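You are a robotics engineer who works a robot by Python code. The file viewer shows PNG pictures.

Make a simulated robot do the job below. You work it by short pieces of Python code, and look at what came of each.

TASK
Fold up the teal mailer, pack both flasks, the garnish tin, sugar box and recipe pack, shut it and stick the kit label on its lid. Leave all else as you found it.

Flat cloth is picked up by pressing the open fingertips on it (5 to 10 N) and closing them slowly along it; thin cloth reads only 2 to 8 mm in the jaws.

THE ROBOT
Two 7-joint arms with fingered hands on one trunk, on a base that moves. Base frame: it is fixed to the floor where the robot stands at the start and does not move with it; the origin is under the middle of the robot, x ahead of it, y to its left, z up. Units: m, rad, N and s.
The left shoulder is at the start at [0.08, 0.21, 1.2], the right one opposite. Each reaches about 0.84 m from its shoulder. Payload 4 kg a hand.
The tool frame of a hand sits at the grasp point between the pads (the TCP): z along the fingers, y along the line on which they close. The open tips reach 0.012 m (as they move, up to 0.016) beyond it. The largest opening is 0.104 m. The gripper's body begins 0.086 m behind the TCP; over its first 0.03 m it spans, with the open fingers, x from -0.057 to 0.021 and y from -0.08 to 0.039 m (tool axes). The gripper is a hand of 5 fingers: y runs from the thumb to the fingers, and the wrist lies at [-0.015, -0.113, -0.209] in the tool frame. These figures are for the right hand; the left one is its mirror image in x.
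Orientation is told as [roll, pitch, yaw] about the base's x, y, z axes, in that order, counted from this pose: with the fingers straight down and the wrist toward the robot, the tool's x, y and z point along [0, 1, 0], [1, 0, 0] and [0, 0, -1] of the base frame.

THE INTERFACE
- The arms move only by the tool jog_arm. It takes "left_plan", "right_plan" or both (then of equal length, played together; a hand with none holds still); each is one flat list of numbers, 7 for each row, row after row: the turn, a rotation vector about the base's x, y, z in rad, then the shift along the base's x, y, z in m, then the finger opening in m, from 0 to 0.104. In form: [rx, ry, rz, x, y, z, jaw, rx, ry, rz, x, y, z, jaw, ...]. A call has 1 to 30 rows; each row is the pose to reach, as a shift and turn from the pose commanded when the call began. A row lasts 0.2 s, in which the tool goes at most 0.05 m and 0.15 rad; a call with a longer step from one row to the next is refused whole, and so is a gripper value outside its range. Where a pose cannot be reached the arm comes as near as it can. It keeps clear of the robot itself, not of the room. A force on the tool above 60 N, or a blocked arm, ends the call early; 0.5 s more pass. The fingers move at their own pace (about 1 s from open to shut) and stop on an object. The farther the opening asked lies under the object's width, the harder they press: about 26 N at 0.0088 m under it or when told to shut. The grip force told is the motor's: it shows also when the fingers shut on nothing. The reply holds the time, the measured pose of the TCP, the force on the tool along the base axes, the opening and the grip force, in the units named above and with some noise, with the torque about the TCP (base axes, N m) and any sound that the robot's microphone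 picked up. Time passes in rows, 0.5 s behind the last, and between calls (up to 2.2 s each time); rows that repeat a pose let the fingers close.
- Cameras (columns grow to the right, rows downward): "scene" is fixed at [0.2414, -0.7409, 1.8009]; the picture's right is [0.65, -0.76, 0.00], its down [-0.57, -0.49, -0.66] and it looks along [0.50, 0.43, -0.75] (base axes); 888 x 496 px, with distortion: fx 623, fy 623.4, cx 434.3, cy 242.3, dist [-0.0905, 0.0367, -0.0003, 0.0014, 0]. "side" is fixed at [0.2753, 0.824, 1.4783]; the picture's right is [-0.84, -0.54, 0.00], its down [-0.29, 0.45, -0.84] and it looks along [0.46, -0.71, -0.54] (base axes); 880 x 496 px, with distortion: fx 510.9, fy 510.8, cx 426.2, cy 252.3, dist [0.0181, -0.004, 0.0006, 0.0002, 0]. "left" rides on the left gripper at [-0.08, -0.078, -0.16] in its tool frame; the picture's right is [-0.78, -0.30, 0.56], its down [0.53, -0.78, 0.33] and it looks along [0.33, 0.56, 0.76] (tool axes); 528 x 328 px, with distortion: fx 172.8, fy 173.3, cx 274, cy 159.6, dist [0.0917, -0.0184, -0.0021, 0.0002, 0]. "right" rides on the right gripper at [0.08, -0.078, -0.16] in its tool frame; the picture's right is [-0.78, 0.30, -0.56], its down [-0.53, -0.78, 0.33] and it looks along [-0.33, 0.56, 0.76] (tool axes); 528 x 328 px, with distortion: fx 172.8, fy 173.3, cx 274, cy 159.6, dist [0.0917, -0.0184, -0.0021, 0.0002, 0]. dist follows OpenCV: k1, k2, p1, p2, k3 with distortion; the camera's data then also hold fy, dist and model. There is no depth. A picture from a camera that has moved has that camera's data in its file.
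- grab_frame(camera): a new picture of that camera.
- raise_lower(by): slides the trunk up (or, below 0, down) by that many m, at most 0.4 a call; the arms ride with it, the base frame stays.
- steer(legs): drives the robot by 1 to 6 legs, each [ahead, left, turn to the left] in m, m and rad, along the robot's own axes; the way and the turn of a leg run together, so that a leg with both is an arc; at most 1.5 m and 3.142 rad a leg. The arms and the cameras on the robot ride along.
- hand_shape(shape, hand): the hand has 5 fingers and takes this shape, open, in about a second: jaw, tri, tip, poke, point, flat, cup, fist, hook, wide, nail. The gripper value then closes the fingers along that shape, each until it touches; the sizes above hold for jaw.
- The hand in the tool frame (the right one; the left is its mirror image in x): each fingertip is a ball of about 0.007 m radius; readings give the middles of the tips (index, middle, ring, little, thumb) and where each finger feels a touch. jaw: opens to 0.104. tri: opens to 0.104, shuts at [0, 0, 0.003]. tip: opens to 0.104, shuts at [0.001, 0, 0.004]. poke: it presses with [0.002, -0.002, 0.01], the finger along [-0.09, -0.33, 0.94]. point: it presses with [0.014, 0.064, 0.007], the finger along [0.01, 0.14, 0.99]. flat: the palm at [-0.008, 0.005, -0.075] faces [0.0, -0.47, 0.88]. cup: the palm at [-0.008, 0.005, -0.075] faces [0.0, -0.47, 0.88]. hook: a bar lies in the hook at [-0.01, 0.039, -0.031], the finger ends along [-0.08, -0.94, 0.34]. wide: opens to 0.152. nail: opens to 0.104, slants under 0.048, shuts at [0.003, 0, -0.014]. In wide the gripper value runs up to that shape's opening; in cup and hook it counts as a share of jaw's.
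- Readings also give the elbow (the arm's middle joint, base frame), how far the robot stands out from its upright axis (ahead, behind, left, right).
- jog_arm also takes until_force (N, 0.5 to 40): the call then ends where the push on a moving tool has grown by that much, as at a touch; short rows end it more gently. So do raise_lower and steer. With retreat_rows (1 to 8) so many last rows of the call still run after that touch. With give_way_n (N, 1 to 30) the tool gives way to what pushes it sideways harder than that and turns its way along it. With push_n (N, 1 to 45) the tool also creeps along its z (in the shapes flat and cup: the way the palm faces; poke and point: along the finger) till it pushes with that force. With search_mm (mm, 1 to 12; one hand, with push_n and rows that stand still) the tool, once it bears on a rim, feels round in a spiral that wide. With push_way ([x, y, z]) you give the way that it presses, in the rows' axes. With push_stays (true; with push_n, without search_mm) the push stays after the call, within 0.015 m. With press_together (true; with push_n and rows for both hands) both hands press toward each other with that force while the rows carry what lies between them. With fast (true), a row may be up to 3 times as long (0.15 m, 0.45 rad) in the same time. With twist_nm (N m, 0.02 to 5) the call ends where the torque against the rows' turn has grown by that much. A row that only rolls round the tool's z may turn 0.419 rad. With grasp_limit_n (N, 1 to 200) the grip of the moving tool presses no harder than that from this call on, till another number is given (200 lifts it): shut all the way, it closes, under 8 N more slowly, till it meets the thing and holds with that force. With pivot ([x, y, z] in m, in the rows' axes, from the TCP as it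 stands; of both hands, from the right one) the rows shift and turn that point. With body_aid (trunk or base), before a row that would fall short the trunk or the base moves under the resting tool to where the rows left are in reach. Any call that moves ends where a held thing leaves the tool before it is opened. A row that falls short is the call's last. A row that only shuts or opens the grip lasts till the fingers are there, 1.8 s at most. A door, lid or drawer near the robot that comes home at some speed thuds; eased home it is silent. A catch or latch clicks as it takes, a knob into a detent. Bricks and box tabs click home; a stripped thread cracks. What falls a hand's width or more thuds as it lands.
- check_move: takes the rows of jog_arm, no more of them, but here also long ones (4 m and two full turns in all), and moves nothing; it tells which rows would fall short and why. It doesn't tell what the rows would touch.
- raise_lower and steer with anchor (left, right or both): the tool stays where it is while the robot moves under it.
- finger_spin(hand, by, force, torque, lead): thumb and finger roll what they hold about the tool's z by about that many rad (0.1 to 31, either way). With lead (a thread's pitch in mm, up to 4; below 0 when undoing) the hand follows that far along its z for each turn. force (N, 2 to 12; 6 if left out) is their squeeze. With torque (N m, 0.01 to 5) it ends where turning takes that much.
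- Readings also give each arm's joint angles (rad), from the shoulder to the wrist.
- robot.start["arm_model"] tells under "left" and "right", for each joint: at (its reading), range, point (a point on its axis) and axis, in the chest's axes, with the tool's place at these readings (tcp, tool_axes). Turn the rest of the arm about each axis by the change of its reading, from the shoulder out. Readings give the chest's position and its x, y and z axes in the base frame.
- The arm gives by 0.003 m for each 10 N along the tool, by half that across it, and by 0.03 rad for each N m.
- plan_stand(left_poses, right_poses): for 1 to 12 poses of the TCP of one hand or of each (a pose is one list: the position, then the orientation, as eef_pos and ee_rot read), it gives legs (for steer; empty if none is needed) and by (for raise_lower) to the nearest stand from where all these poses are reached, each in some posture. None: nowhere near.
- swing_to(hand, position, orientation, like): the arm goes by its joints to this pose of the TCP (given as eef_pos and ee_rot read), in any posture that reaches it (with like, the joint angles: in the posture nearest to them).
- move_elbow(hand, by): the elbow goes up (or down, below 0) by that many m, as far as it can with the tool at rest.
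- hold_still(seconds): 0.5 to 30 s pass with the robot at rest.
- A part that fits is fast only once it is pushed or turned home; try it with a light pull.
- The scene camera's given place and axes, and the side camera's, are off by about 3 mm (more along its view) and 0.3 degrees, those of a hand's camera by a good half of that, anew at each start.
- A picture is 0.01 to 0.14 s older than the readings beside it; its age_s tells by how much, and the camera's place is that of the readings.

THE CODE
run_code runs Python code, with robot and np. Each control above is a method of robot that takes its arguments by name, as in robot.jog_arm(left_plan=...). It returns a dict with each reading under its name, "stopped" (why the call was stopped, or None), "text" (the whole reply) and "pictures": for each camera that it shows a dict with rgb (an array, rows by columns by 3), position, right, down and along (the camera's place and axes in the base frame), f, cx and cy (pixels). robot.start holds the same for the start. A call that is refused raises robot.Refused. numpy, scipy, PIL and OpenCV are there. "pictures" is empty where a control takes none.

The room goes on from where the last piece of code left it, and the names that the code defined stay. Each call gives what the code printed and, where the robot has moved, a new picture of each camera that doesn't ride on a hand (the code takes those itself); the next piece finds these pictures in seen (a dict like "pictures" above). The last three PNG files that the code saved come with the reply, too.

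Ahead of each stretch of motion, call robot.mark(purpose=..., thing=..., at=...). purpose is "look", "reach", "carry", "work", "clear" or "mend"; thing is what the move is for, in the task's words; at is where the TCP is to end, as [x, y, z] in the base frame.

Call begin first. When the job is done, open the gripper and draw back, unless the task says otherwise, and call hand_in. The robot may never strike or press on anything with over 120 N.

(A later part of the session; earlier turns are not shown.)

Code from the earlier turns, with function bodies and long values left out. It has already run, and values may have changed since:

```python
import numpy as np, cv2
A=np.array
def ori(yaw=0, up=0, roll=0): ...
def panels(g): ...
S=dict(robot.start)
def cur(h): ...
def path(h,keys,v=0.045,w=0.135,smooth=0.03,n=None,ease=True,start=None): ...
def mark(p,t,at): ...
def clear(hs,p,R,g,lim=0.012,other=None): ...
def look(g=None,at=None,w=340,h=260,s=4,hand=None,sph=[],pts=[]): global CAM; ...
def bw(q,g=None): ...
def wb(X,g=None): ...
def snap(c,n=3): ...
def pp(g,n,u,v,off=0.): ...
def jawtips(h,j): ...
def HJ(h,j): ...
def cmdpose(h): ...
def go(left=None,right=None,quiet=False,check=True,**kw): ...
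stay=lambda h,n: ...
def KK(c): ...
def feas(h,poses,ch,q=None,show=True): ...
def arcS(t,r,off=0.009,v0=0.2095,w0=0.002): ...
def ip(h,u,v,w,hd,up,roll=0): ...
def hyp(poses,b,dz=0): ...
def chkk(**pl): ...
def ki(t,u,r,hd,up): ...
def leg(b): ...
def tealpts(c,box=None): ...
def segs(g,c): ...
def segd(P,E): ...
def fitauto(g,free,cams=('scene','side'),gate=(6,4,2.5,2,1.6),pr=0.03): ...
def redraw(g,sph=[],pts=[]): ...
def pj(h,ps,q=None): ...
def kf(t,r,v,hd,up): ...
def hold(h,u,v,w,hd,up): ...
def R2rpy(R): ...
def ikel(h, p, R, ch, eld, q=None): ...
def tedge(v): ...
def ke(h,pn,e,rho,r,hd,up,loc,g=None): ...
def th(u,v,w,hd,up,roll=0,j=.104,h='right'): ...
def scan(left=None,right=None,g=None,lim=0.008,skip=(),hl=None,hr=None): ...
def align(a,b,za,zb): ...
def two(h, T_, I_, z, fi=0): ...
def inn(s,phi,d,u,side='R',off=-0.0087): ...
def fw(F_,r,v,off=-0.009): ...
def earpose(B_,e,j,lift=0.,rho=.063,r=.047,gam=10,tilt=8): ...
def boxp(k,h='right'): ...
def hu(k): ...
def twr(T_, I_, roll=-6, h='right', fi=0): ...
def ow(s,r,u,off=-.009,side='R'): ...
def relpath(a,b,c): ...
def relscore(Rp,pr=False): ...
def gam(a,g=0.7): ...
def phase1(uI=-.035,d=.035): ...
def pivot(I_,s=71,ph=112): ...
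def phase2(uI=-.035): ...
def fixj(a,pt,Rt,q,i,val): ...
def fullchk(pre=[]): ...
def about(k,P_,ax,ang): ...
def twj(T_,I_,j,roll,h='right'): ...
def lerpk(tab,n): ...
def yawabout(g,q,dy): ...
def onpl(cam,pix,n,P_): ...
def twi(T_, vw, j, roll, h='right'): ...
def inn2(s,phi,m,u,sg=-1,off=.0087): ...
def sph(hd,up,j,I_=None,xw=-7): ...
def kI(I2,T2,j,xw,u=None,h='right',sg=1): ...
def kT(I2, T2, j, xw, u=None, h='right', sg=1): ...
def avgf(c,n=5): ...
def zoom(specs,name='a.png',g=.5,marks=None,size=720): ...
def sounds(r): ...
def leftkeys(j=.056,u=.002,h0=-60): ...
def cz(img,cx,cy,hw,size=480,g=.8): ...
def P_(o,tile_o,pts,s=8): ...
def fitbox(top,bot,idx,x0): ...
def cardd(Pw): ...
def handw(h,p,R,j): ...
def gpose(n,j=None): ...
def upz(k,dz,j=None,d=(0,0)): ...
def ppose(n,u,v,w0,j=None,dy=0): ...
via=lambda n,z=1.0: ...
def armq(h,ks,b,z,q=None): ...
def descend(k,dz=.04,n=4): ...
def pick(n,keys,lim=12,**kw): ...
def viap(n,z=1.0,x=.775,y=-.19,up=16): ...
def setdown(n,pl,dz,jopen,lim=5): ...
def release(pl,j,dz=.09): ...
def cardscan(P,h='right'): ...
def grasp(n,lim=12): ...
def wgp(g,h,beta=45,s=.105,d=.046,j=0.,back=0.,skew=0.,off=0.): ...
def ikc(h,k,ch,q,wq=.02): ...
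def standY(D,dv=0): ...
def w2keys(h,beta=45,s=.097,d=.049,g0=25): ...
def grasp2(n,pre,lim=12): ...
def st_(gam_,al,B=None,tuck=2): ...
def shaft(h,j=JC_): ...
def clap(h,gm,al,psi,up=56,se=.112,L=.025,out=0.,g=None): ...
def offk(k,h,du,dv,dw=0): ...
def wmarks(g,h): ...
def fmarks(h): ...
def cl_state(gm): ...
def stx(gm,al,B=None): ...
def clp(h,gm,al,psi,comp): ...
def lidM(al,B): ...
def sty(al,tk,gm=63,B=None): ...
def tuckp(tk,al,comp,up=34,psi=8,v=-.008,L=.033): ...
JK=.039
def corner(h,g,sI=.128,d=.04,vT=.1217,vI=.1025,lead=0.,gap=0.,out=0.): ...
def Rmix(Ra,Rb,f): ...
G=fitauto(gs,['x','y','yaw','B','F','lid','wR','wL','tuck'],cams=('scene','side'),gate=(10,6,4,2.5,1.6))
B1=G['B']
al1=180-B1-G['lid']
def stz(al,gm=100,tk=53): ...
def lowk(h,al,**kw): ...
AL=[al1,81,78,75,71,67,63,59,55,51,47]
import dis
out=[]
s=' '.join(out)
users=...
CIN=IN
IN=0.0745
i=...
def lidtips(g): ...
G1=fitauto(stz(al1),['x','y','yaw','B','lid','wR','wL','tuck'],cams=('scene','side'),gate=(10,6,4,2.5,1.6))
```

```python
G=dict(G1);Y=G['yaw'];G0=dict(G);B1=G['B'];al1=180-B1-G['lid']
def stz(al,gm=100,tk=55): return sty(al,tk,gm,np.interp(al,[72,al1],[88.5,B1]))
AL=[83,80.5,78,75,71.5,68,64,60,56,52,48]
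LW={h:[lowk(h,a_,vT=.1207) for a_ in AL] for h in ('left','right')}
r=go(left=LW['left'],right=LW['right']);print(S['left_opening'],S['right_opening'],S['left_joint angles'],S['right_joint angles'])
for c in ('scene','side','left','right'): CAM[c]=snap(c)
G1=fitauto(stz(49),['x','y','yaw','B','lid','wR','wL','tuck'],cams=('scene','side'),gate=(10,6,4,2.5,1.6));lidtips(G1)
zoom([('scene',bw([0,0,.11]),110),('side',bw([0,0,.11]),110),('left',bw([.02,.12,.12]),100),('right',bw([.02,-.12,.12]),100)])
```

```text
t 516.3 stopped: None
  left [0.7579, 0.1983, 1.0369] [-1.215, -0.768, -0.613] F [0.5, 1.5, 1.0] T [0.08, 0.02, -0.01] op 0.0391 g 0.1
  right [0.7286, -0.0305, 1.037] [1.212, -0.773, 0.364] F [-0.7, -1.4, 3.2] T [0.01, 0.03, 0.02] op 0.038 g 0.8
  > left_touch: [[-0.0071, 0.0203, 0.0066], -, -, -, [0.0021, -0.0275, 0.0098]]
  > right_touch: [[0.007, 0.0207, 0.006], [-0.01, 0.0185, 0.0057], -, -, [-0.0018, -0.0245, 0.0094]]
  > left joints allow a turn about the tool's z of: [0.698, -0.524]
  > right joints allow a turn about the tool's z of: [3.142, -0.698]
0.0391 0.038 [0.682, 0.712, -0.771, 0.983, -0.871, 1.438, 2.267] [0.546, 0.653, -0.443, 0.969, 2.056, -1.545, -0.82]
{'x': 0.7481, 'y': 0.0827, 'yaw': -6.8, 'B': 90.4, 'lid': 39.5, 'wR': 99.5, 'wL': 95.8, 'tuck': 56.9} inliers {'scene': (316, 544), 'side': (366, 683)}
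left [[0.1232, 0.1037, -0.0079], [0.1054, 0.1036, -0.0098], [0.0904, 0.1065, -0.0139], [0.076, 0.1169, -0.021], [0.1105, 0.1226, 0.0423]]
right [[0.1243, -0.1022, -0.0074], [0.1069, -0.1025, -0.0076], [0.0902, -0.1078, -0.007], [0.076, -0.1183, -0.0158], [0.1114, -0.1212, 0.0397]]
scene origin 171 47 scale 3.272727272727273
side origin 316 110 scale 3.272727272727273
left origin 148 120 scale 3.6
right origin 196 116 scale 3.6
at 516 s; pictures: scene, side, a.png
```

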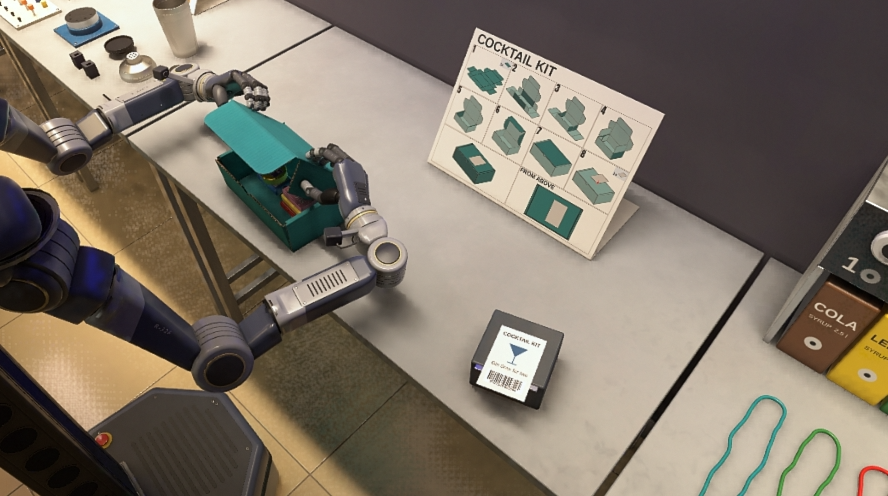

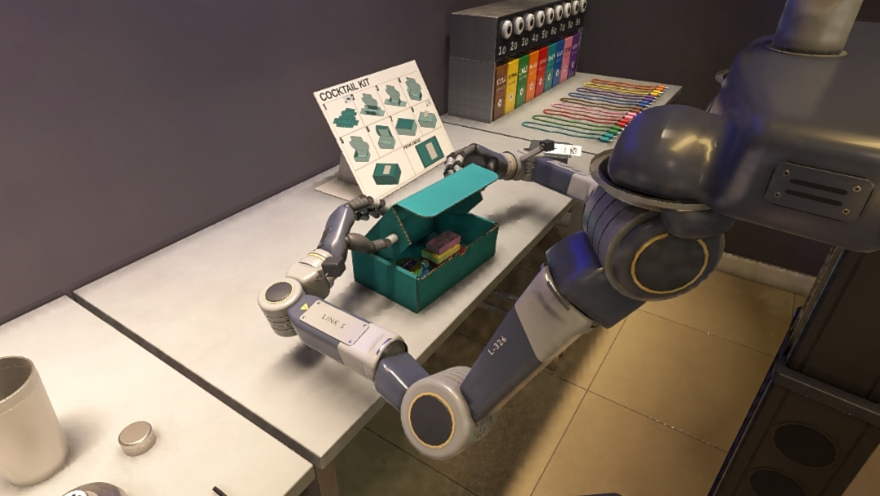

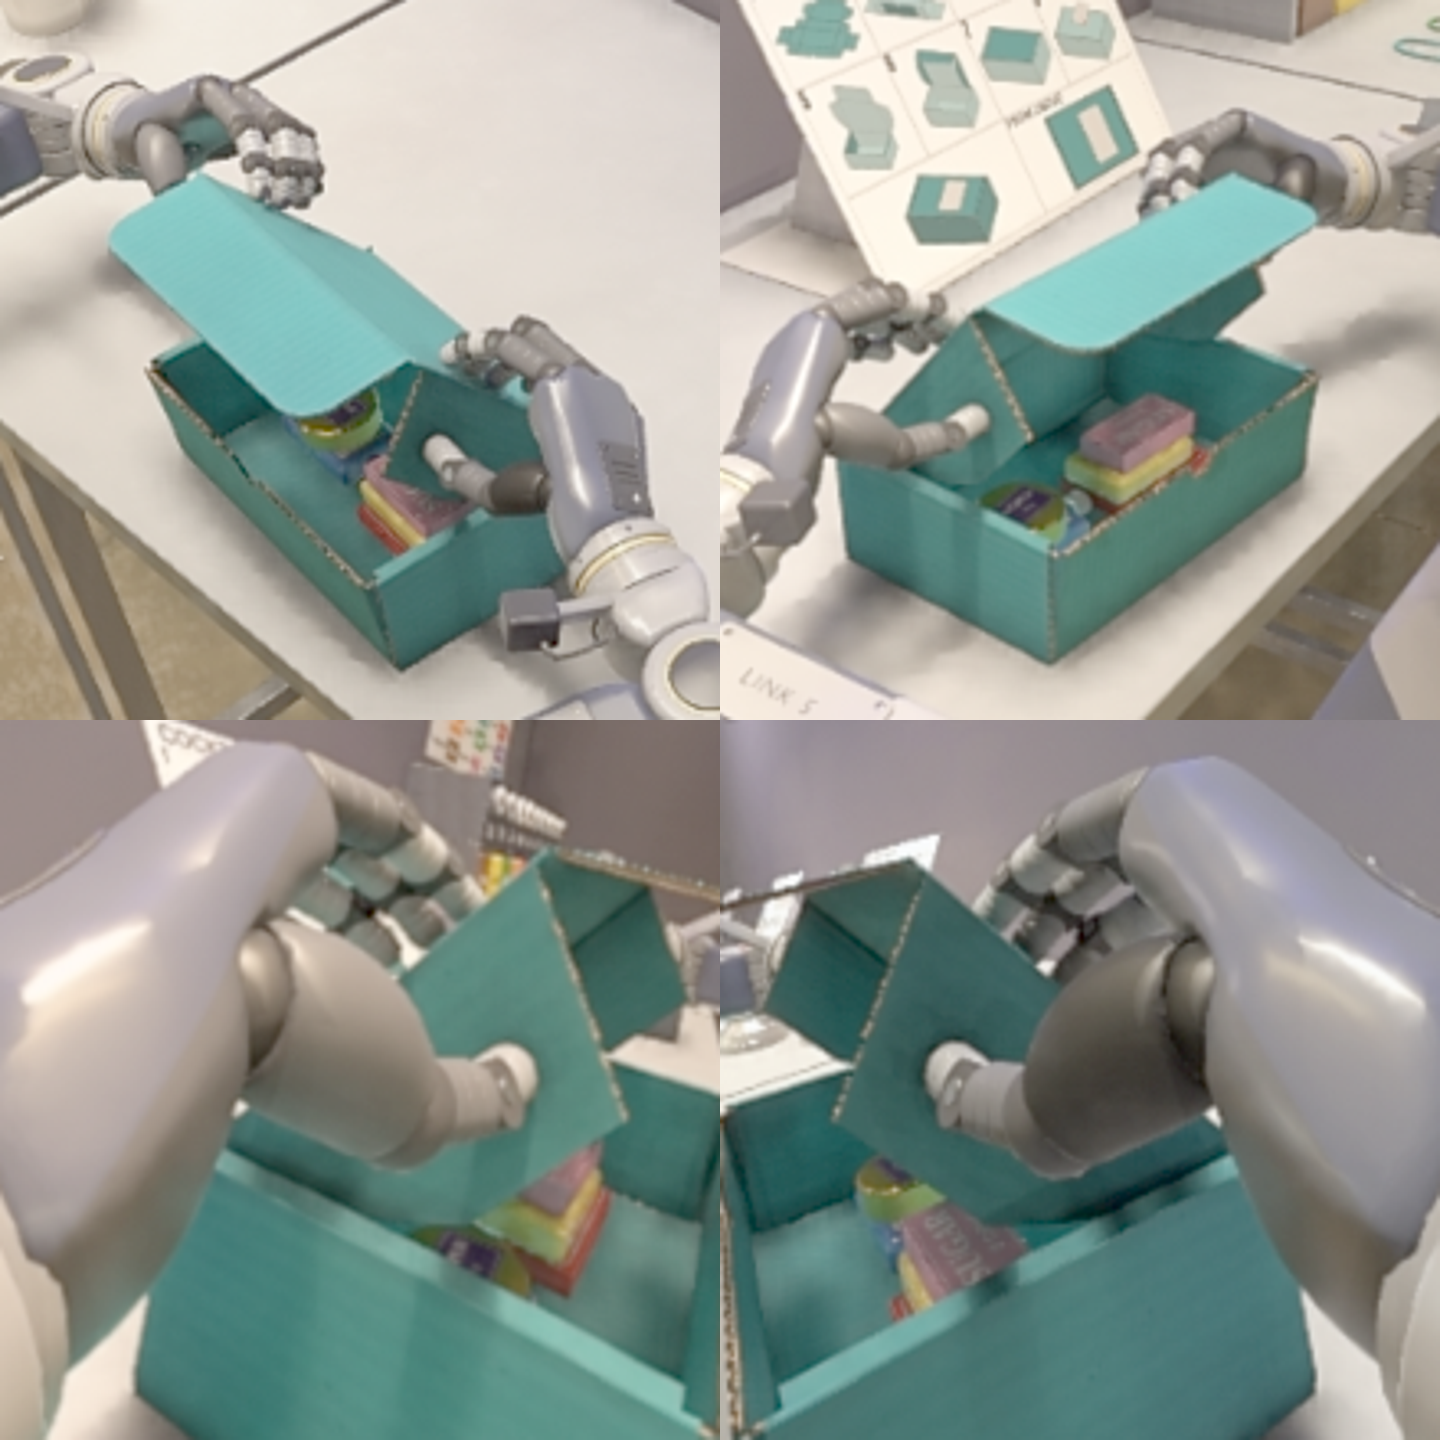

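```python
G=dict(G1);Y=G['yaw'];G0=dict(G)
def stz(al,gm=96,tk=56,B=90.): return sty(al,tk,gm,B)
LW={h:[lowk(h,a_,vT=.1212) for a_ in (45,41,37.5,34.5,33.5)] for h in ('left','right')}
JR=.055
def ridge(al,tk,d,up=None,press=.002,lift=0.,v=0.,j=JR):
    g=stz(al,tk=tk);t=jawtips('right',j);T_=pp(g,'tuck',.3175+d,v,-.0118-lift);Mi=np.linalg.inv(panels(g)['lid'][0])
    def mk_(u_):
        R=ori(Y,u_);p=T_-R@t[4];m=(Mi@np.r_[p+R@t[1],1])[:3];return (p,R,j),m[0]-.1585,-m[2]-.0095
    if up is None:
        from scipy.optimize import brentq
        up=brentq(lambda u_:mk_(u_)[2]+press,-15,65)
    k,s_,gap=mk_(up);return k,round(up,1),round(s_,4),round(gap,4)
for al,tk,d,up in ((35,56,.052,22),(35,70,.052,24),(35,85,.052,28),(34.5,97,.052,None),(34,106,.052,None),(28,106,.052,None),(21,106,.052,None)):
    k,u_,s_,gap=ridge(al,tk,d,up);print(al,tk,u_,s_,gap,wb(k[0]+k[1]@jawtips('right',JR)[4]).round(4),clear(HJ('right',JR),k[0],k[1],stz(al,tk=tk),.01))
e0=LW['right'][-1];hv=ridge(35.5,56,.052,22,lift=.022)[0]
KR=[offk(e0,'right',.006,.03,.012),(bw([-.03,-.15,.205]),Rmix(e0[1],hv[1],.35),.045),(bw([-.055,-.07,.215]),Rmix(e0[1],hv[1],.75),JR),hv]
PR=path('right',KR,start=e0,v=.035,w=.125);print(len(PR))
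scan(left=[LW['left'][-1]]*len(PR),right=PR,g=stz(35,90),lim=.008,skip=('lid-idxT','wL','lid-midT','lid-ringT'))
t=chkk(right=LW['right'][::2]+PR+[ridge(*a_)[0] for a_ in ((35,70,.052,24),(34,106,.052),(21,106,.052))]);print(t)
```

```text
35 56 22 0.1585 0.0119 [-0.1025  0.      0.1616] tuck-thT:3
35 70 24 0.1505 0.0049 [-0.0991  0.      0.149 ] lid-midT:6 tuck-thT:3
35 85 28 0.1421 0.0014 [-0.0922 -0.      0.1369] lid-midT:2 tuck-thT:3
34.5 97 26.6 0.1292 -0.002 [-0.085  -0.      0.1274] lid-midT:-1 tuck-thT:3
34 106 27.4 0.1212 -0.002 [-0.0786 -0.      0.1211] lid-midT:-1 tuck-thT:3
28 106 33.4 0.1212 -0.002 [-0.0822 -0.      0.1042] lid-midT:-1 tuck-thT:3
21 106 40.4 0.1212 -0.002 [-0.0842  0.      0.0842] F-thT:0 lid-midT:-1 tuck-thT:3
15
(0, 'right', 'wR-idxT:6')
every row is in reach
at 516 s; pictures: scene, side
```

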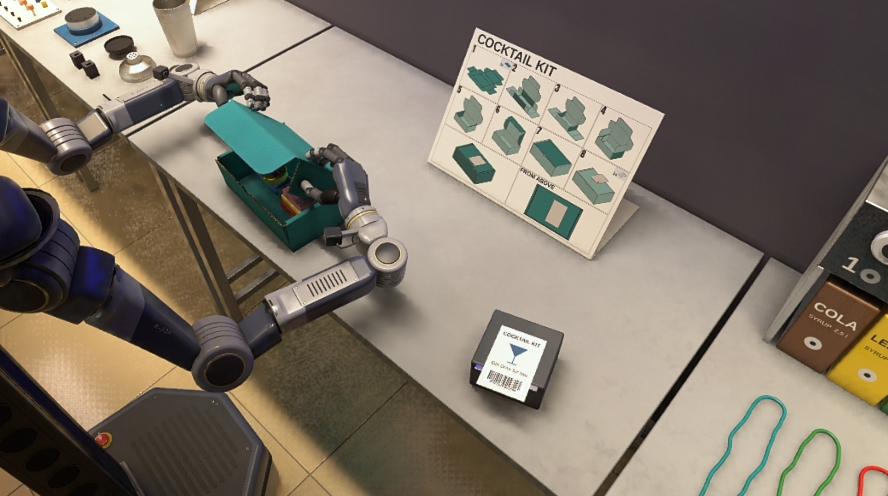

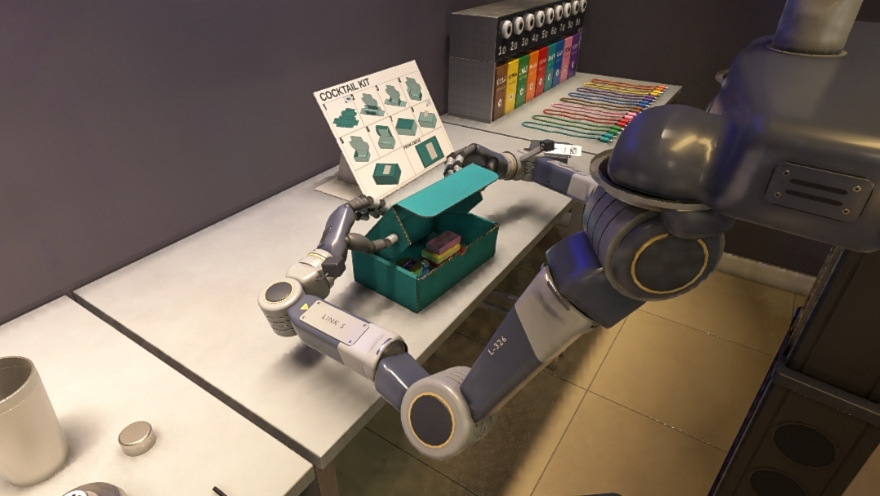

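```python
JR=.048
def ridge(al,tk,d,up=None,press=.002,lift=0.,v=0.,j=JR):
    g=stz(al,tk=tk);t=jawtips('right',j);T_=pp(g,'tuck',.3175+d,v,-.0098-lift);Mi=np.linalg.inv(panels(g)['lid'][0])
    def mk_(u_):
        R=ori(Y,u_);p=T_-R@t[4];m=(Mi@np.r_[p+R@t[1],1])[:3];return (p,R,j),m[0]-.1585,-m[2]-.008
    if up is None:
        from scipy.optimize import brentq
        up=brentq(lambda u_:mk_(u_)[2]+press,-15,70)
    k,s_,gap=mk_(up);return k,round(up,1),round(s_,4),round(gap,4)
hv=ridge(35.5,56,.052,25,lift=.022)[0]
KR=[offk(e0,'right',.006,.03,.012),(bw([-.03,-.15,.205]),Rmix(e0[1],hv[1],.35),.045),(bw([-.06,-.07,.21]),Rmix(e0[1],hv[1],.75),JR),hv]
r=go(left=LW['left'],right=LW['right']);assert not r['stopped']
PR=path('right',KR,v=.035,w=.125)
mark('reach','mailer tuck flap',hv[0])
r=go(right=PR);print(S['right_joint angles'])
for c in ('scene','side','left','right'): CAM[c]=snap(c)
G1=fitauto(stz(35.5,92),['x','y','yaw','B','F','lid','tuck'],cams=('scene','side'),gate=(8,5,3,2,1.6));lidtips(G1)
zoom([('scene',bw([0,0,.11]),110),('side',bw([0,0,.11]),110),('left',bw([-.04,.1,.11]),120),('right',bw([-.08,0,.12]),120)],marks=[('',pp(G1,'tuck',.3895,v)) for v in (-.09,0,.09)]+[('',pp(G1,'tuck',.3175,v)) for v in (-.112,.112)])
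```

```text
t 517.8 stopped: None
  left [0.7387, 0.198, 1.0145] [-0.987, -0.984, -0.79] F [-0.1, 1.8, -0.4] T [0.04, 0.02, -0.02] op 0.0363 g 0.1
  right [0.7132, -0.0286, 1.0142] [0.985, -0.975, 0.558] F [-0.4, -1.4, 1.8] T [-0.05, 0.01, 0.0] op 0.0387 g 1.1
  > left_touch: [[-0.0073, 0.0204, 0.0068], -, -, -, [0.0005, -0.0237, 0.0097]]
  > right_touch: [[0.0069, 0.0212, 0.0054], -, -, -, [-0.0017, -0.0257, 0.0098]]
  > left joints allow a turn about the tool's z of: [0.698, -0.873]
  > right joints allow a turn about the tool's z of: [3.491, -0.524]
t 521.9 stopped: None
  left [0.7387, 0.1982, 1.0146] [-0.986, -0.984, -0.791] F [-0.6, 1.1, 1.8] T [0.07, 0.0, -0.02] op 0.0387 g 0.2
  right [0.6687, 0.0921, 1.0771] [-0.001, -0.434, -0.114] F [0.2, -0.4, -0.1] T [0.01, -0.01, -0.01] op 0.0481 g 0.1
  > left_touch: [[-0.0058, 0.0209, 0.0055], -, -, -, [0.0022, -0.0268, 0.0099]]
  > right joints allow a turn about the tool's z of: [3.142, -4.538]
[-0.016, 0.723, -0.948, 2.108, -0.307, -1.885, 0.824]
{'x': 0.7465, 'y': 0.0814, 'yaw': -6.4, 'B': 89.0, 'F': 84.5, 'lid': 55.5, 'tuck': 55.5} inliers {'scene': (261, 345), 'side': (352, 627)}
left [[0.1239, 0.1024, -0.0075], [0.1079, 0.1027, -0.0098], [0.0929, 0.1054, -0.0139], [0.0785, 0.1158, -0.0212], [0.1112, 0.1229, 0.0412]]
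right [[0.1798, 0.008, -0.0277], [0.18, -0.0095, -0.028], [0.1841, -0.026, -0.0297], [0.1935, -0.0416, -0.0377], [0.2125, 0.0019, 0.0266]]
scene origin 171 47 scale 3.272727272727273
side origin 316 110 scale 3.272727272727273
left origin 177 93 scale 3.0
right origin 114 104 scale 3.0
at 522 s; pictures: scene, side, a.png
```

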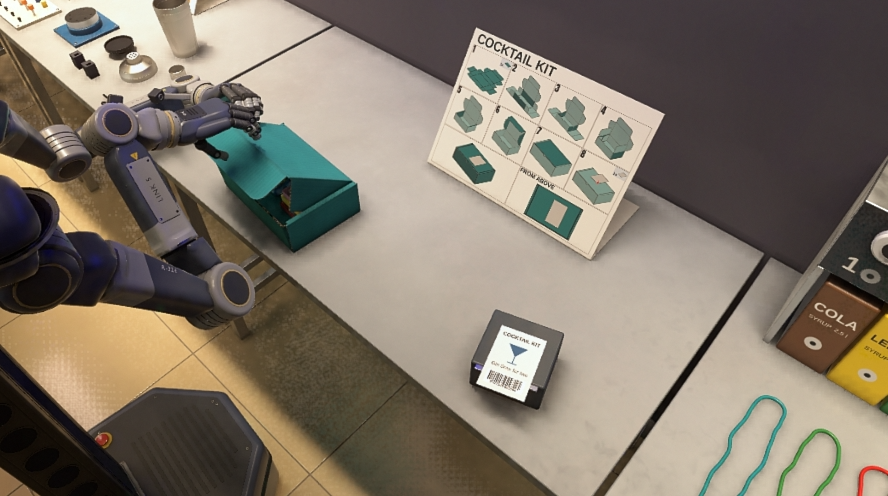

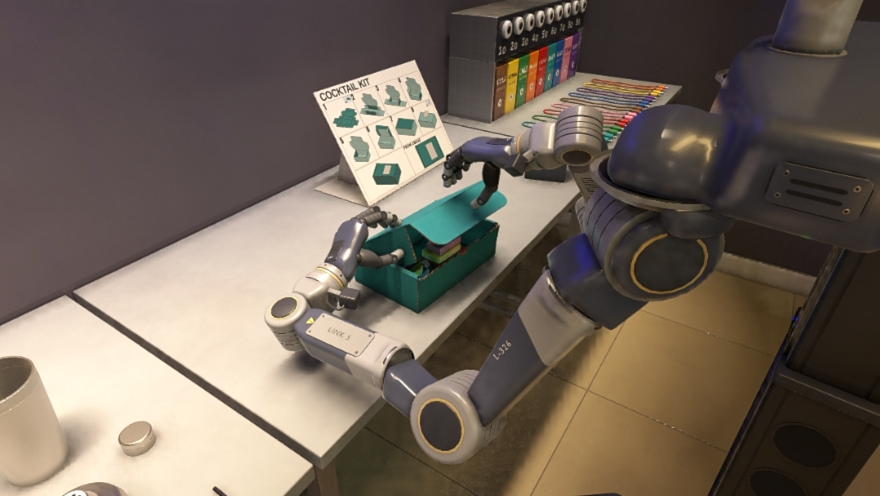

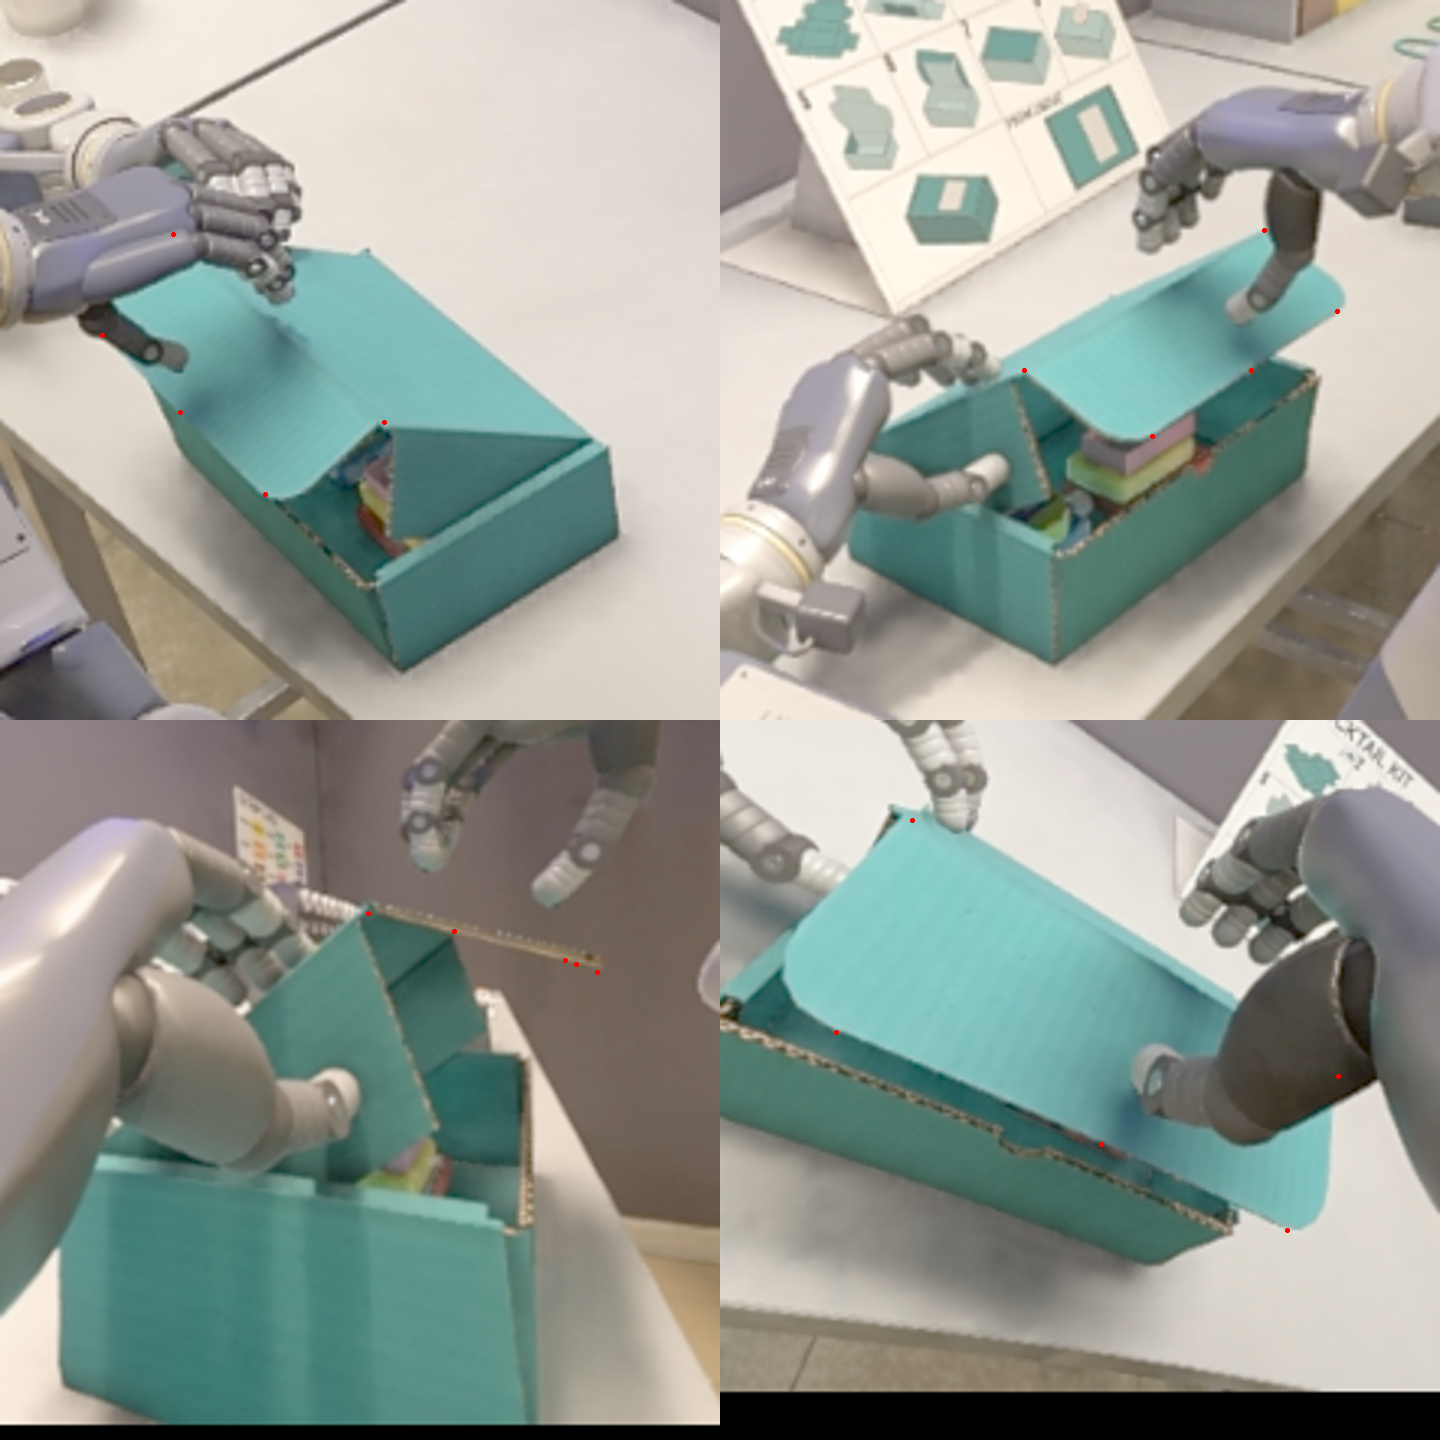

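```python
G=dict(G1,x=.7474,y=.082,yaw=-6.6);Y=G['yaw'];G0=dict(G)
def stz(al,gm=90,tk=56,B=89.5): return sty(al,tk,gm,B)
SP=[(35.5,56,.051,25,.012),(35.5,56,.051,25,.003),(35.5,61,.051,25,0),(35.5,68,.051,26,0),(35.5,75,.051,27.5,0),(35.3,82,.051,29.5,0),(35,89,.051,32,0),(34.7,95,.051,34,0),(34.3,101,.051,None,0),(34,107,.051,None,0)]
TS=[]
for al,tk,d,up,lf in SP:
    k,u_,s_,gap=ridge(al,tk,d,up,lift=lf,press=.0025);TS.append(k);print(al,tk,u_,s_,gap,wb(k[0]+k[1]@jawtips('right',JR)[4]).round(4))
mark('work','mailer tuck flap',TS[-1][0])
r=go(right=TS)
for c in ('scene','side','left','right'): CAM[c]=snap(c)
G1=fitauto(stz(34,92,106),['x','y','yaw','B','F','lid','tuck'],cams=('scene','side'),gate=(8,5,3,2,1.6));lidtips(G1)
zoom([('scene',bw([0,0,.11]),110),('side',bw([0,0,.11]),110),('left',bw([-.04,.1,.11]),120),('right',bw([-.08,0,.10]),120)],marks=[('',pp(G1,'tuck',.3895,v)) for v in (-.09,0,.09)]+[('',pp(G1,'tuck',.3175,v)) for v in (-.112,.112)])
```

```text
35.5 56 25 0.1733 0.016 [-0.1037 -0.      0.1729]
35.5 56 25 0.1658 0.011 [-0.1005  0.      0.1645]
35.5 61 25 0.16 0.0063 [-0.0985  0.      0.1572]
35.5 68 26 0.1558 0.0031 [-0.0965 -0.      0.1512]
35.5 75 27.5 0.1518 0.0007 [-0.0939 -0.      0.1455]
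35.3 82 29.5 0.1477 -0.0008 [-0.0907  0.      0.1395]
35 89 32 0.1437 -0.0014 [-0.087  -0.      0.1337]
34.7 95 34 0.1401 -0.0015 [-0.0833 -0.      0.1291]
34.3 101 32.7 0.133 -0.0025 [-0.0793 -0.      0.1246]
34 107 32.4 0.1269 -0.0025 [-0.0749 -0.      0.121 ]
t 524.4 stopped: None
  left [0.7389, 0.1985, 1.0143] [-0.985, -0.983, -0.792] F [0.3, 1.5, -0.3] T [0.01, -0.03, -0.02] op 0.0383 g 0.0
  right [0.6973, 0.0863, 1.0233] [0.0, -0.562, -0.115] F [-1.5, -1.4, 2.3] T [-0.07, 0.04, 0.03] op 0.0488 g 0.0
  > left_touch: [-, -, -, -, [0.0035, -0.0272, 0.0107]]
  > right_touch: [[0.0057, 0.0263, 0.0068], [-0.0117, 0.026, 0.0072], -, -, [-0.0015, -0.0314, 0.0087]]
  > right joints allow a turn about the tool's z of: [3.142, -4.712]
{'x': 0.7585, 'y': 0.0778, 'yaw': -5.2, 'B': 88.9, 'F': 83.7, 'lid': 61.7, 'tuck': 88.9} inliers {'scene': (282, 393), 'side': (313, 575)}
left [[0.1318, 0.1054, -0.0158], [0.1149, 0.1054, -0.016], [0.0995, 0.1079, -0.0186], [0.0842, 0.1179, -0.0244], [0.1238, 0.1255, 0.0336]]
right [[0.1379, 0.0083, -0.0107], [0.1385, -0.0092, -0.0108], [0.1428, -0.0256, -0.0123], [0.1527, -0.0411, -0.0199], [0.1708, 0.0021, 0.0444]]
scene origin 171 47 scale 3.272727272727273
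side origin 317 110 scale 3.272727272727273
left origin 178 92 scale 3.0
right origin 124 115 scale 3.0
at 524 s; pictures: scene, side, a.png
```

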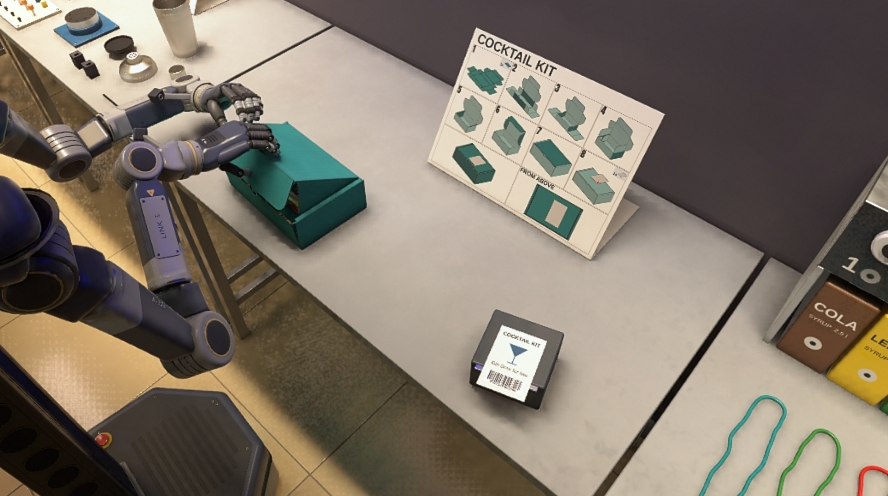

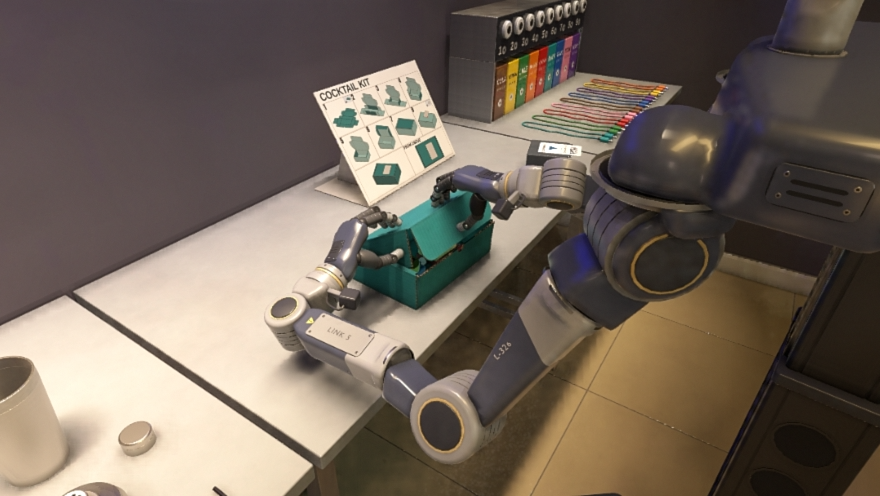

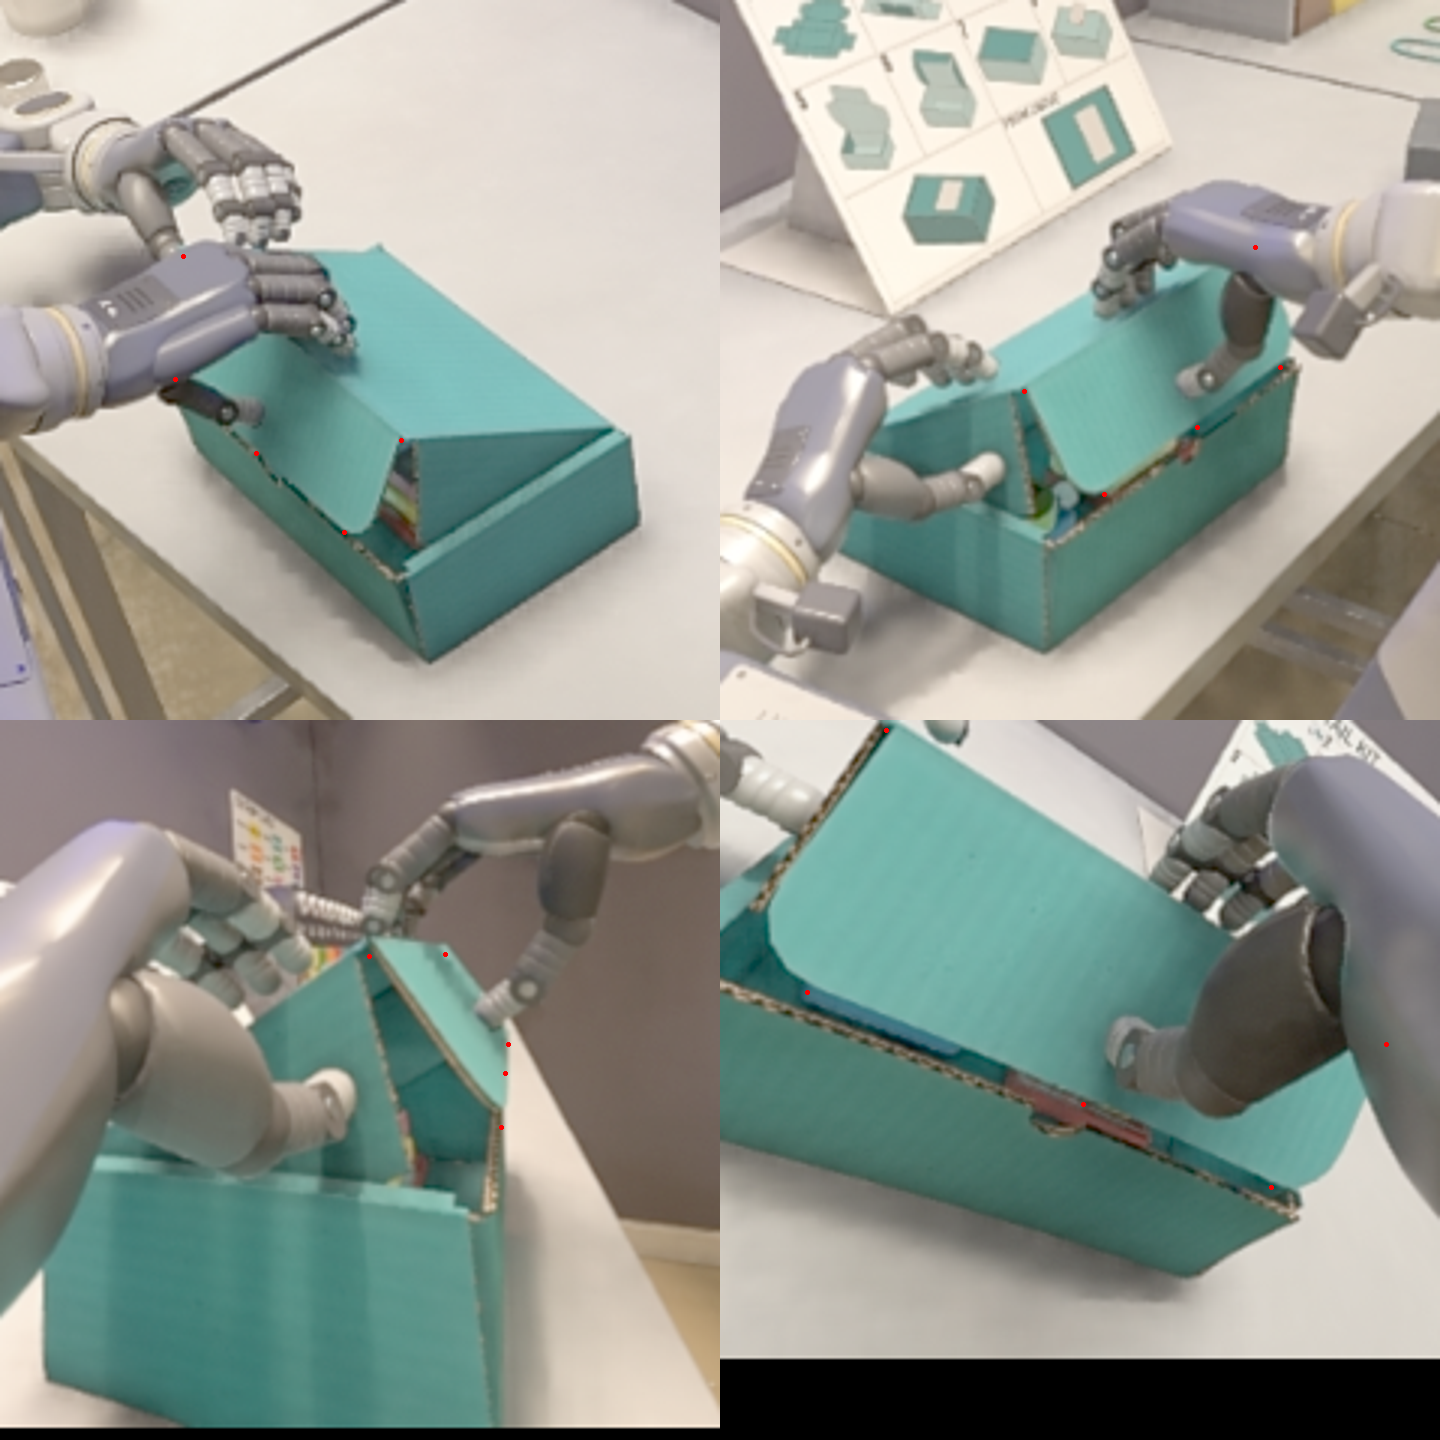

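```python
G=fitauto(G1,['x','y','yaw','B','F','lid','tuck'],cams=('scene','side'),gate=(3,2,1.6,1.4));Y=G['yaw'];G0=dict(G)
print(wb(pp(G,'bL',0,.128+.078+.0035)),wb(pp(G,'bL',0,.128+.078+.0035,-.003)))
JH=.04;tl=jawtips('left',JH)
def lhold(v,w,u=-.028,up=45): R=ori(Y-88,up);return (bw([u,v,w])-R@tl[1],R,JH)
c0=cmdpose('left')+(JH,)
wt=wb(pp(G,'bL',0,.128+.078+.0035,-.003))[2]
hl=lhold(.1265,wt+.007)
KLp=[offk(c0,'left',0,.012,.002),offk((c0[0],Rmix(c0[1],hl[1],.45),JH),'left',0,.036,-.022),lhold(.134,wt+.024),lhold(.1275,wt+.011)]
PL=path('left',KLp,v=.025,w=.125,smooth=.015);print(len(PL))
scan(left=PL,g=dict(G,wL=90,wR=90),lim=.005);print(clear(HJ('left',JH),hl[0],hl[1],dict(G,wL=90),.012));print(chkk(left=PL+[hl]))
mk=[('',pp(G,'bL',u_,v_,-.003)) for u_ in(-.07,0,.07) for v_ in(.206-.003,.213+.003)]
zoom([('side',bw([0,.125,.08]),50),('left',bw([-.02,.125,.08]),100)],marks=mk)
```

```text
{'x': 0.7585, 'y': 0.0774, 'yaw': -5.0, 'B': 89.0, 'F': 83.7, 'lid': 61.3, 'tuck': 87.6} inliers {'scene': (271, 393), 'side': (301, 575)}
[-0.      0.1245  0.078 ] [-0.      0.1245  0.081 ]
7
(1, 'left', 'lid-idxT:4 wL-idxT:4')
(6, 'left', 'wL-idxT:2')
eFL-idxT:3 wL-idxT:1 sL-midT:2 bL-midT:1 iL-midT:3
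every row is in reach
side origin 332 208 scale 7.2
left origin 169 146 scale 3.6
at 524 s; pictures: scene, side, a.png
```

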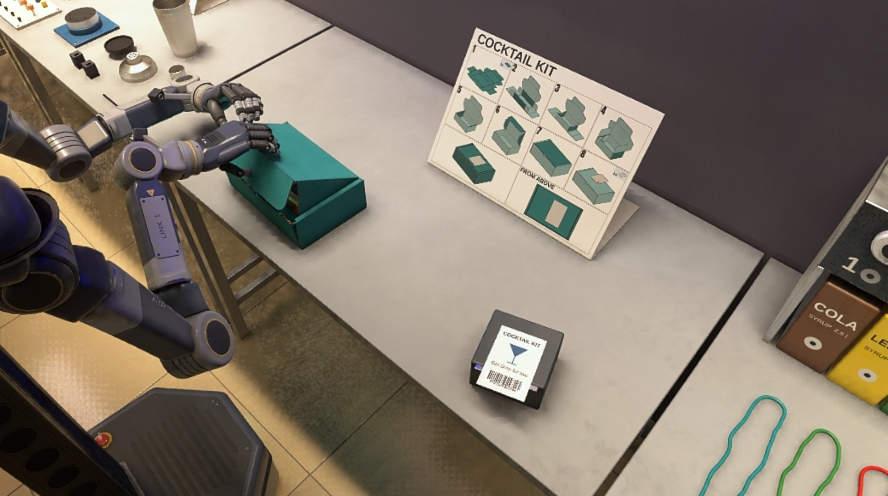

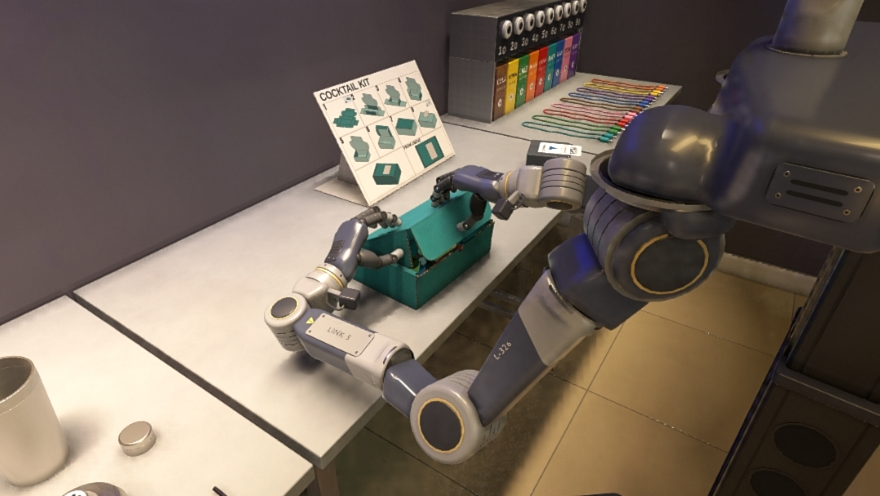

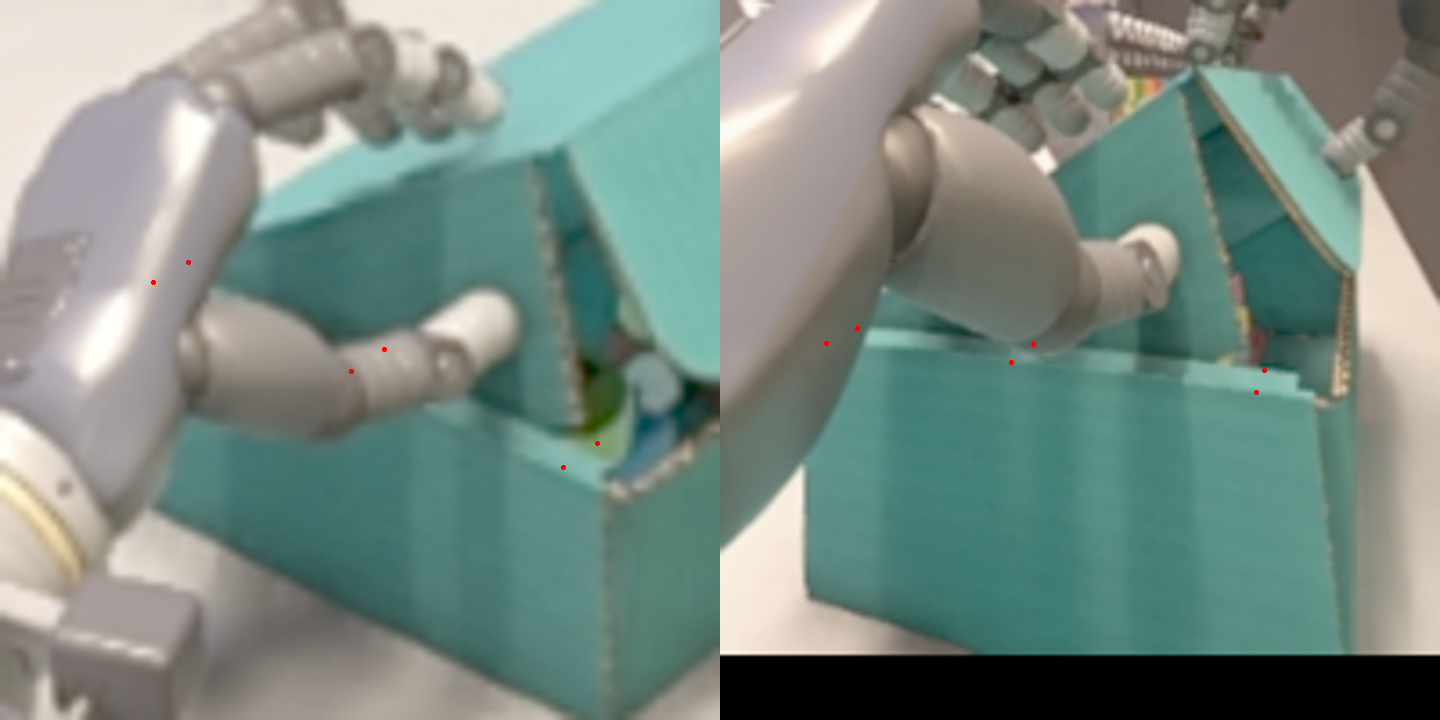

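```python
hl=lhold(.1255,wt+.007)
KLp=[offk(c0,'left',0,.014,.004),offk((c0[0],Rmix(c0[1],hl[1],.45),JH),'left',0,.038,-.020),lhold(.133,wt+.024),lhold(.126,wt+.009)]
PL=path('left',KLp,v=.02,w=.11,smooth=.012)
mark('mend','mailer left wall',hl[0])
r=go(left=PL);assert not r['stopped']
print([wb(cur('left')[0]+cur('left')[1]@A(t_)).round(4) for t_ in S['left_fingertips']])
r=go(left=stay('left',4),push_n=9,push_way=[0,0,-1],push_stays=True)
print([wb(cur('left')[0]+cur('left')[1]@A(t_)).round(4) for t_ in S['left_fingertips']])
for c in ('scene','side','left','right'): CAM[c]=snap(c)
G1=fitauto(G,['x','y','yaw','B','F','lid','tuck'],cams=('scene','side'),gate=(5,3,2,1.6));lidtips(G1)
zoom([('scene',bw([0,0,.11]),110),('side',bw([0,0,.11]),110),('left',bw([-.04,.1,.10]),120),('right',bw([-.08,0,.10]),120)],marks=[('',pp(G1,'tuck',.3895,v)) for v in (-.09,0,.09)]+[('',pp(G1,'F',-.1585,v)) for v in (-.12,.12)])
```

```text
t 526.8 stopped: None
  left [0.7324, 0.2291, 0.9548] [0.009, -0.787, -1.633] F [0.2, 1.9, 0.9] T [-0.1, 0.02, -0.04] op 0.0397 g 0.0
  right [0.6969, 0.0877, 1.0243] [0.0, -0.562, -0.115] F [-2.1, -1.2, 1.8] T [0.02, 0.04, 0.06] op 0.0477 g 0.1
  > left_touch: [-, [0.0106, 0.0464, -0.0018], -, -, -]
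  > right_touch: [-, [-0.0108, 0.026, 0.0077], -, -, [0.0006, -0.0293, 0.0088]]
  > left joints allow a turn about the tool's z of: [4.712, -1.222]
[array([-0.0443,  0.1272,  0.0893]), array([-0.0277,  0.1301,  0.0897]), array([-0.0121,  0.1306,  0.0924]), array([0.0028, 0.1383, 0.1016]), array([-0.0396,  0.1666,  0.0509])]
t 528.1 stopped: None
  left [0.7321, 0.2303, 0.9492] [0.013, -0.794, -1.636] F [-0.4, 1.4, 5.8] T [-0.24, -0.02, 0.0] op 0.0407 g 0.0
  right [0.6964, 0.0879, 1.0246] [0.0, -0.562, -0.115] F [-1.6, -0.8, 1.9] T [-0.05, 0.07, 0.03] op 0.0471 g 0.1
  > left_mean force: [0.11, 2.8, 4.5]
  > left_still pressing with: 9
  > left_touch: [[-0.0058, 0.0255, 0.0087], [0.0116, 0.0253, 0.0088], -, -, -]
  > right_mean force: [-1.36, -0.86, 1.3]
  > right_touch: [[0.0058, 0.0246, 0.0076], [-0.0104, 0.0254, 0.0057], -, -, [0.0015, -0.0299, 0.0099]]
  > left joints allow a turn about the tool's z of: [4.712, -1.222]
[array([-0.0446,  0.127 ,  0.0852]), array([-0.0284,  0.1268,  0.0857]), array([-0.0126,  0.1319,  0.087 ]), array([0.0023, 0.1397, 0.0962]), array([-0.04  ,  0.1676,  0.0452])]
{'x': 0.7603, 'y': 0.078, 'yaw': -5.2, 'B': 89.1, 'F': 85.3, 'lid': 61.7, 'tuck': 85.8} inliers {'scene': (309, 391), 'side': (267, 476)}
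left [[0.1157, 0.1261, 0.0565], [0.1019, 0.126, 0.0483], [0.0887, 0.1311, 0.0393], [0.0803, 0.139, 0.024], [0.0923, 0.1667, 0.0893]]
right [[0.1408, 0.0095, -0.0108], [0.1422, -0.0082, -0.0114], [0.1457, -0.0244, -0.0123], [0.1556, -0.0399, -0.02], [0.1713, 0.0044, 0.0438]]
scene origin 177 45 scale 3.272727272727273
side origin 313 107 scale 3.272727272727273
left origin 149 36 scale 3.0
right origin 130 109 scale 3.0
at 528 s; pictures: scene, side, a.png
```

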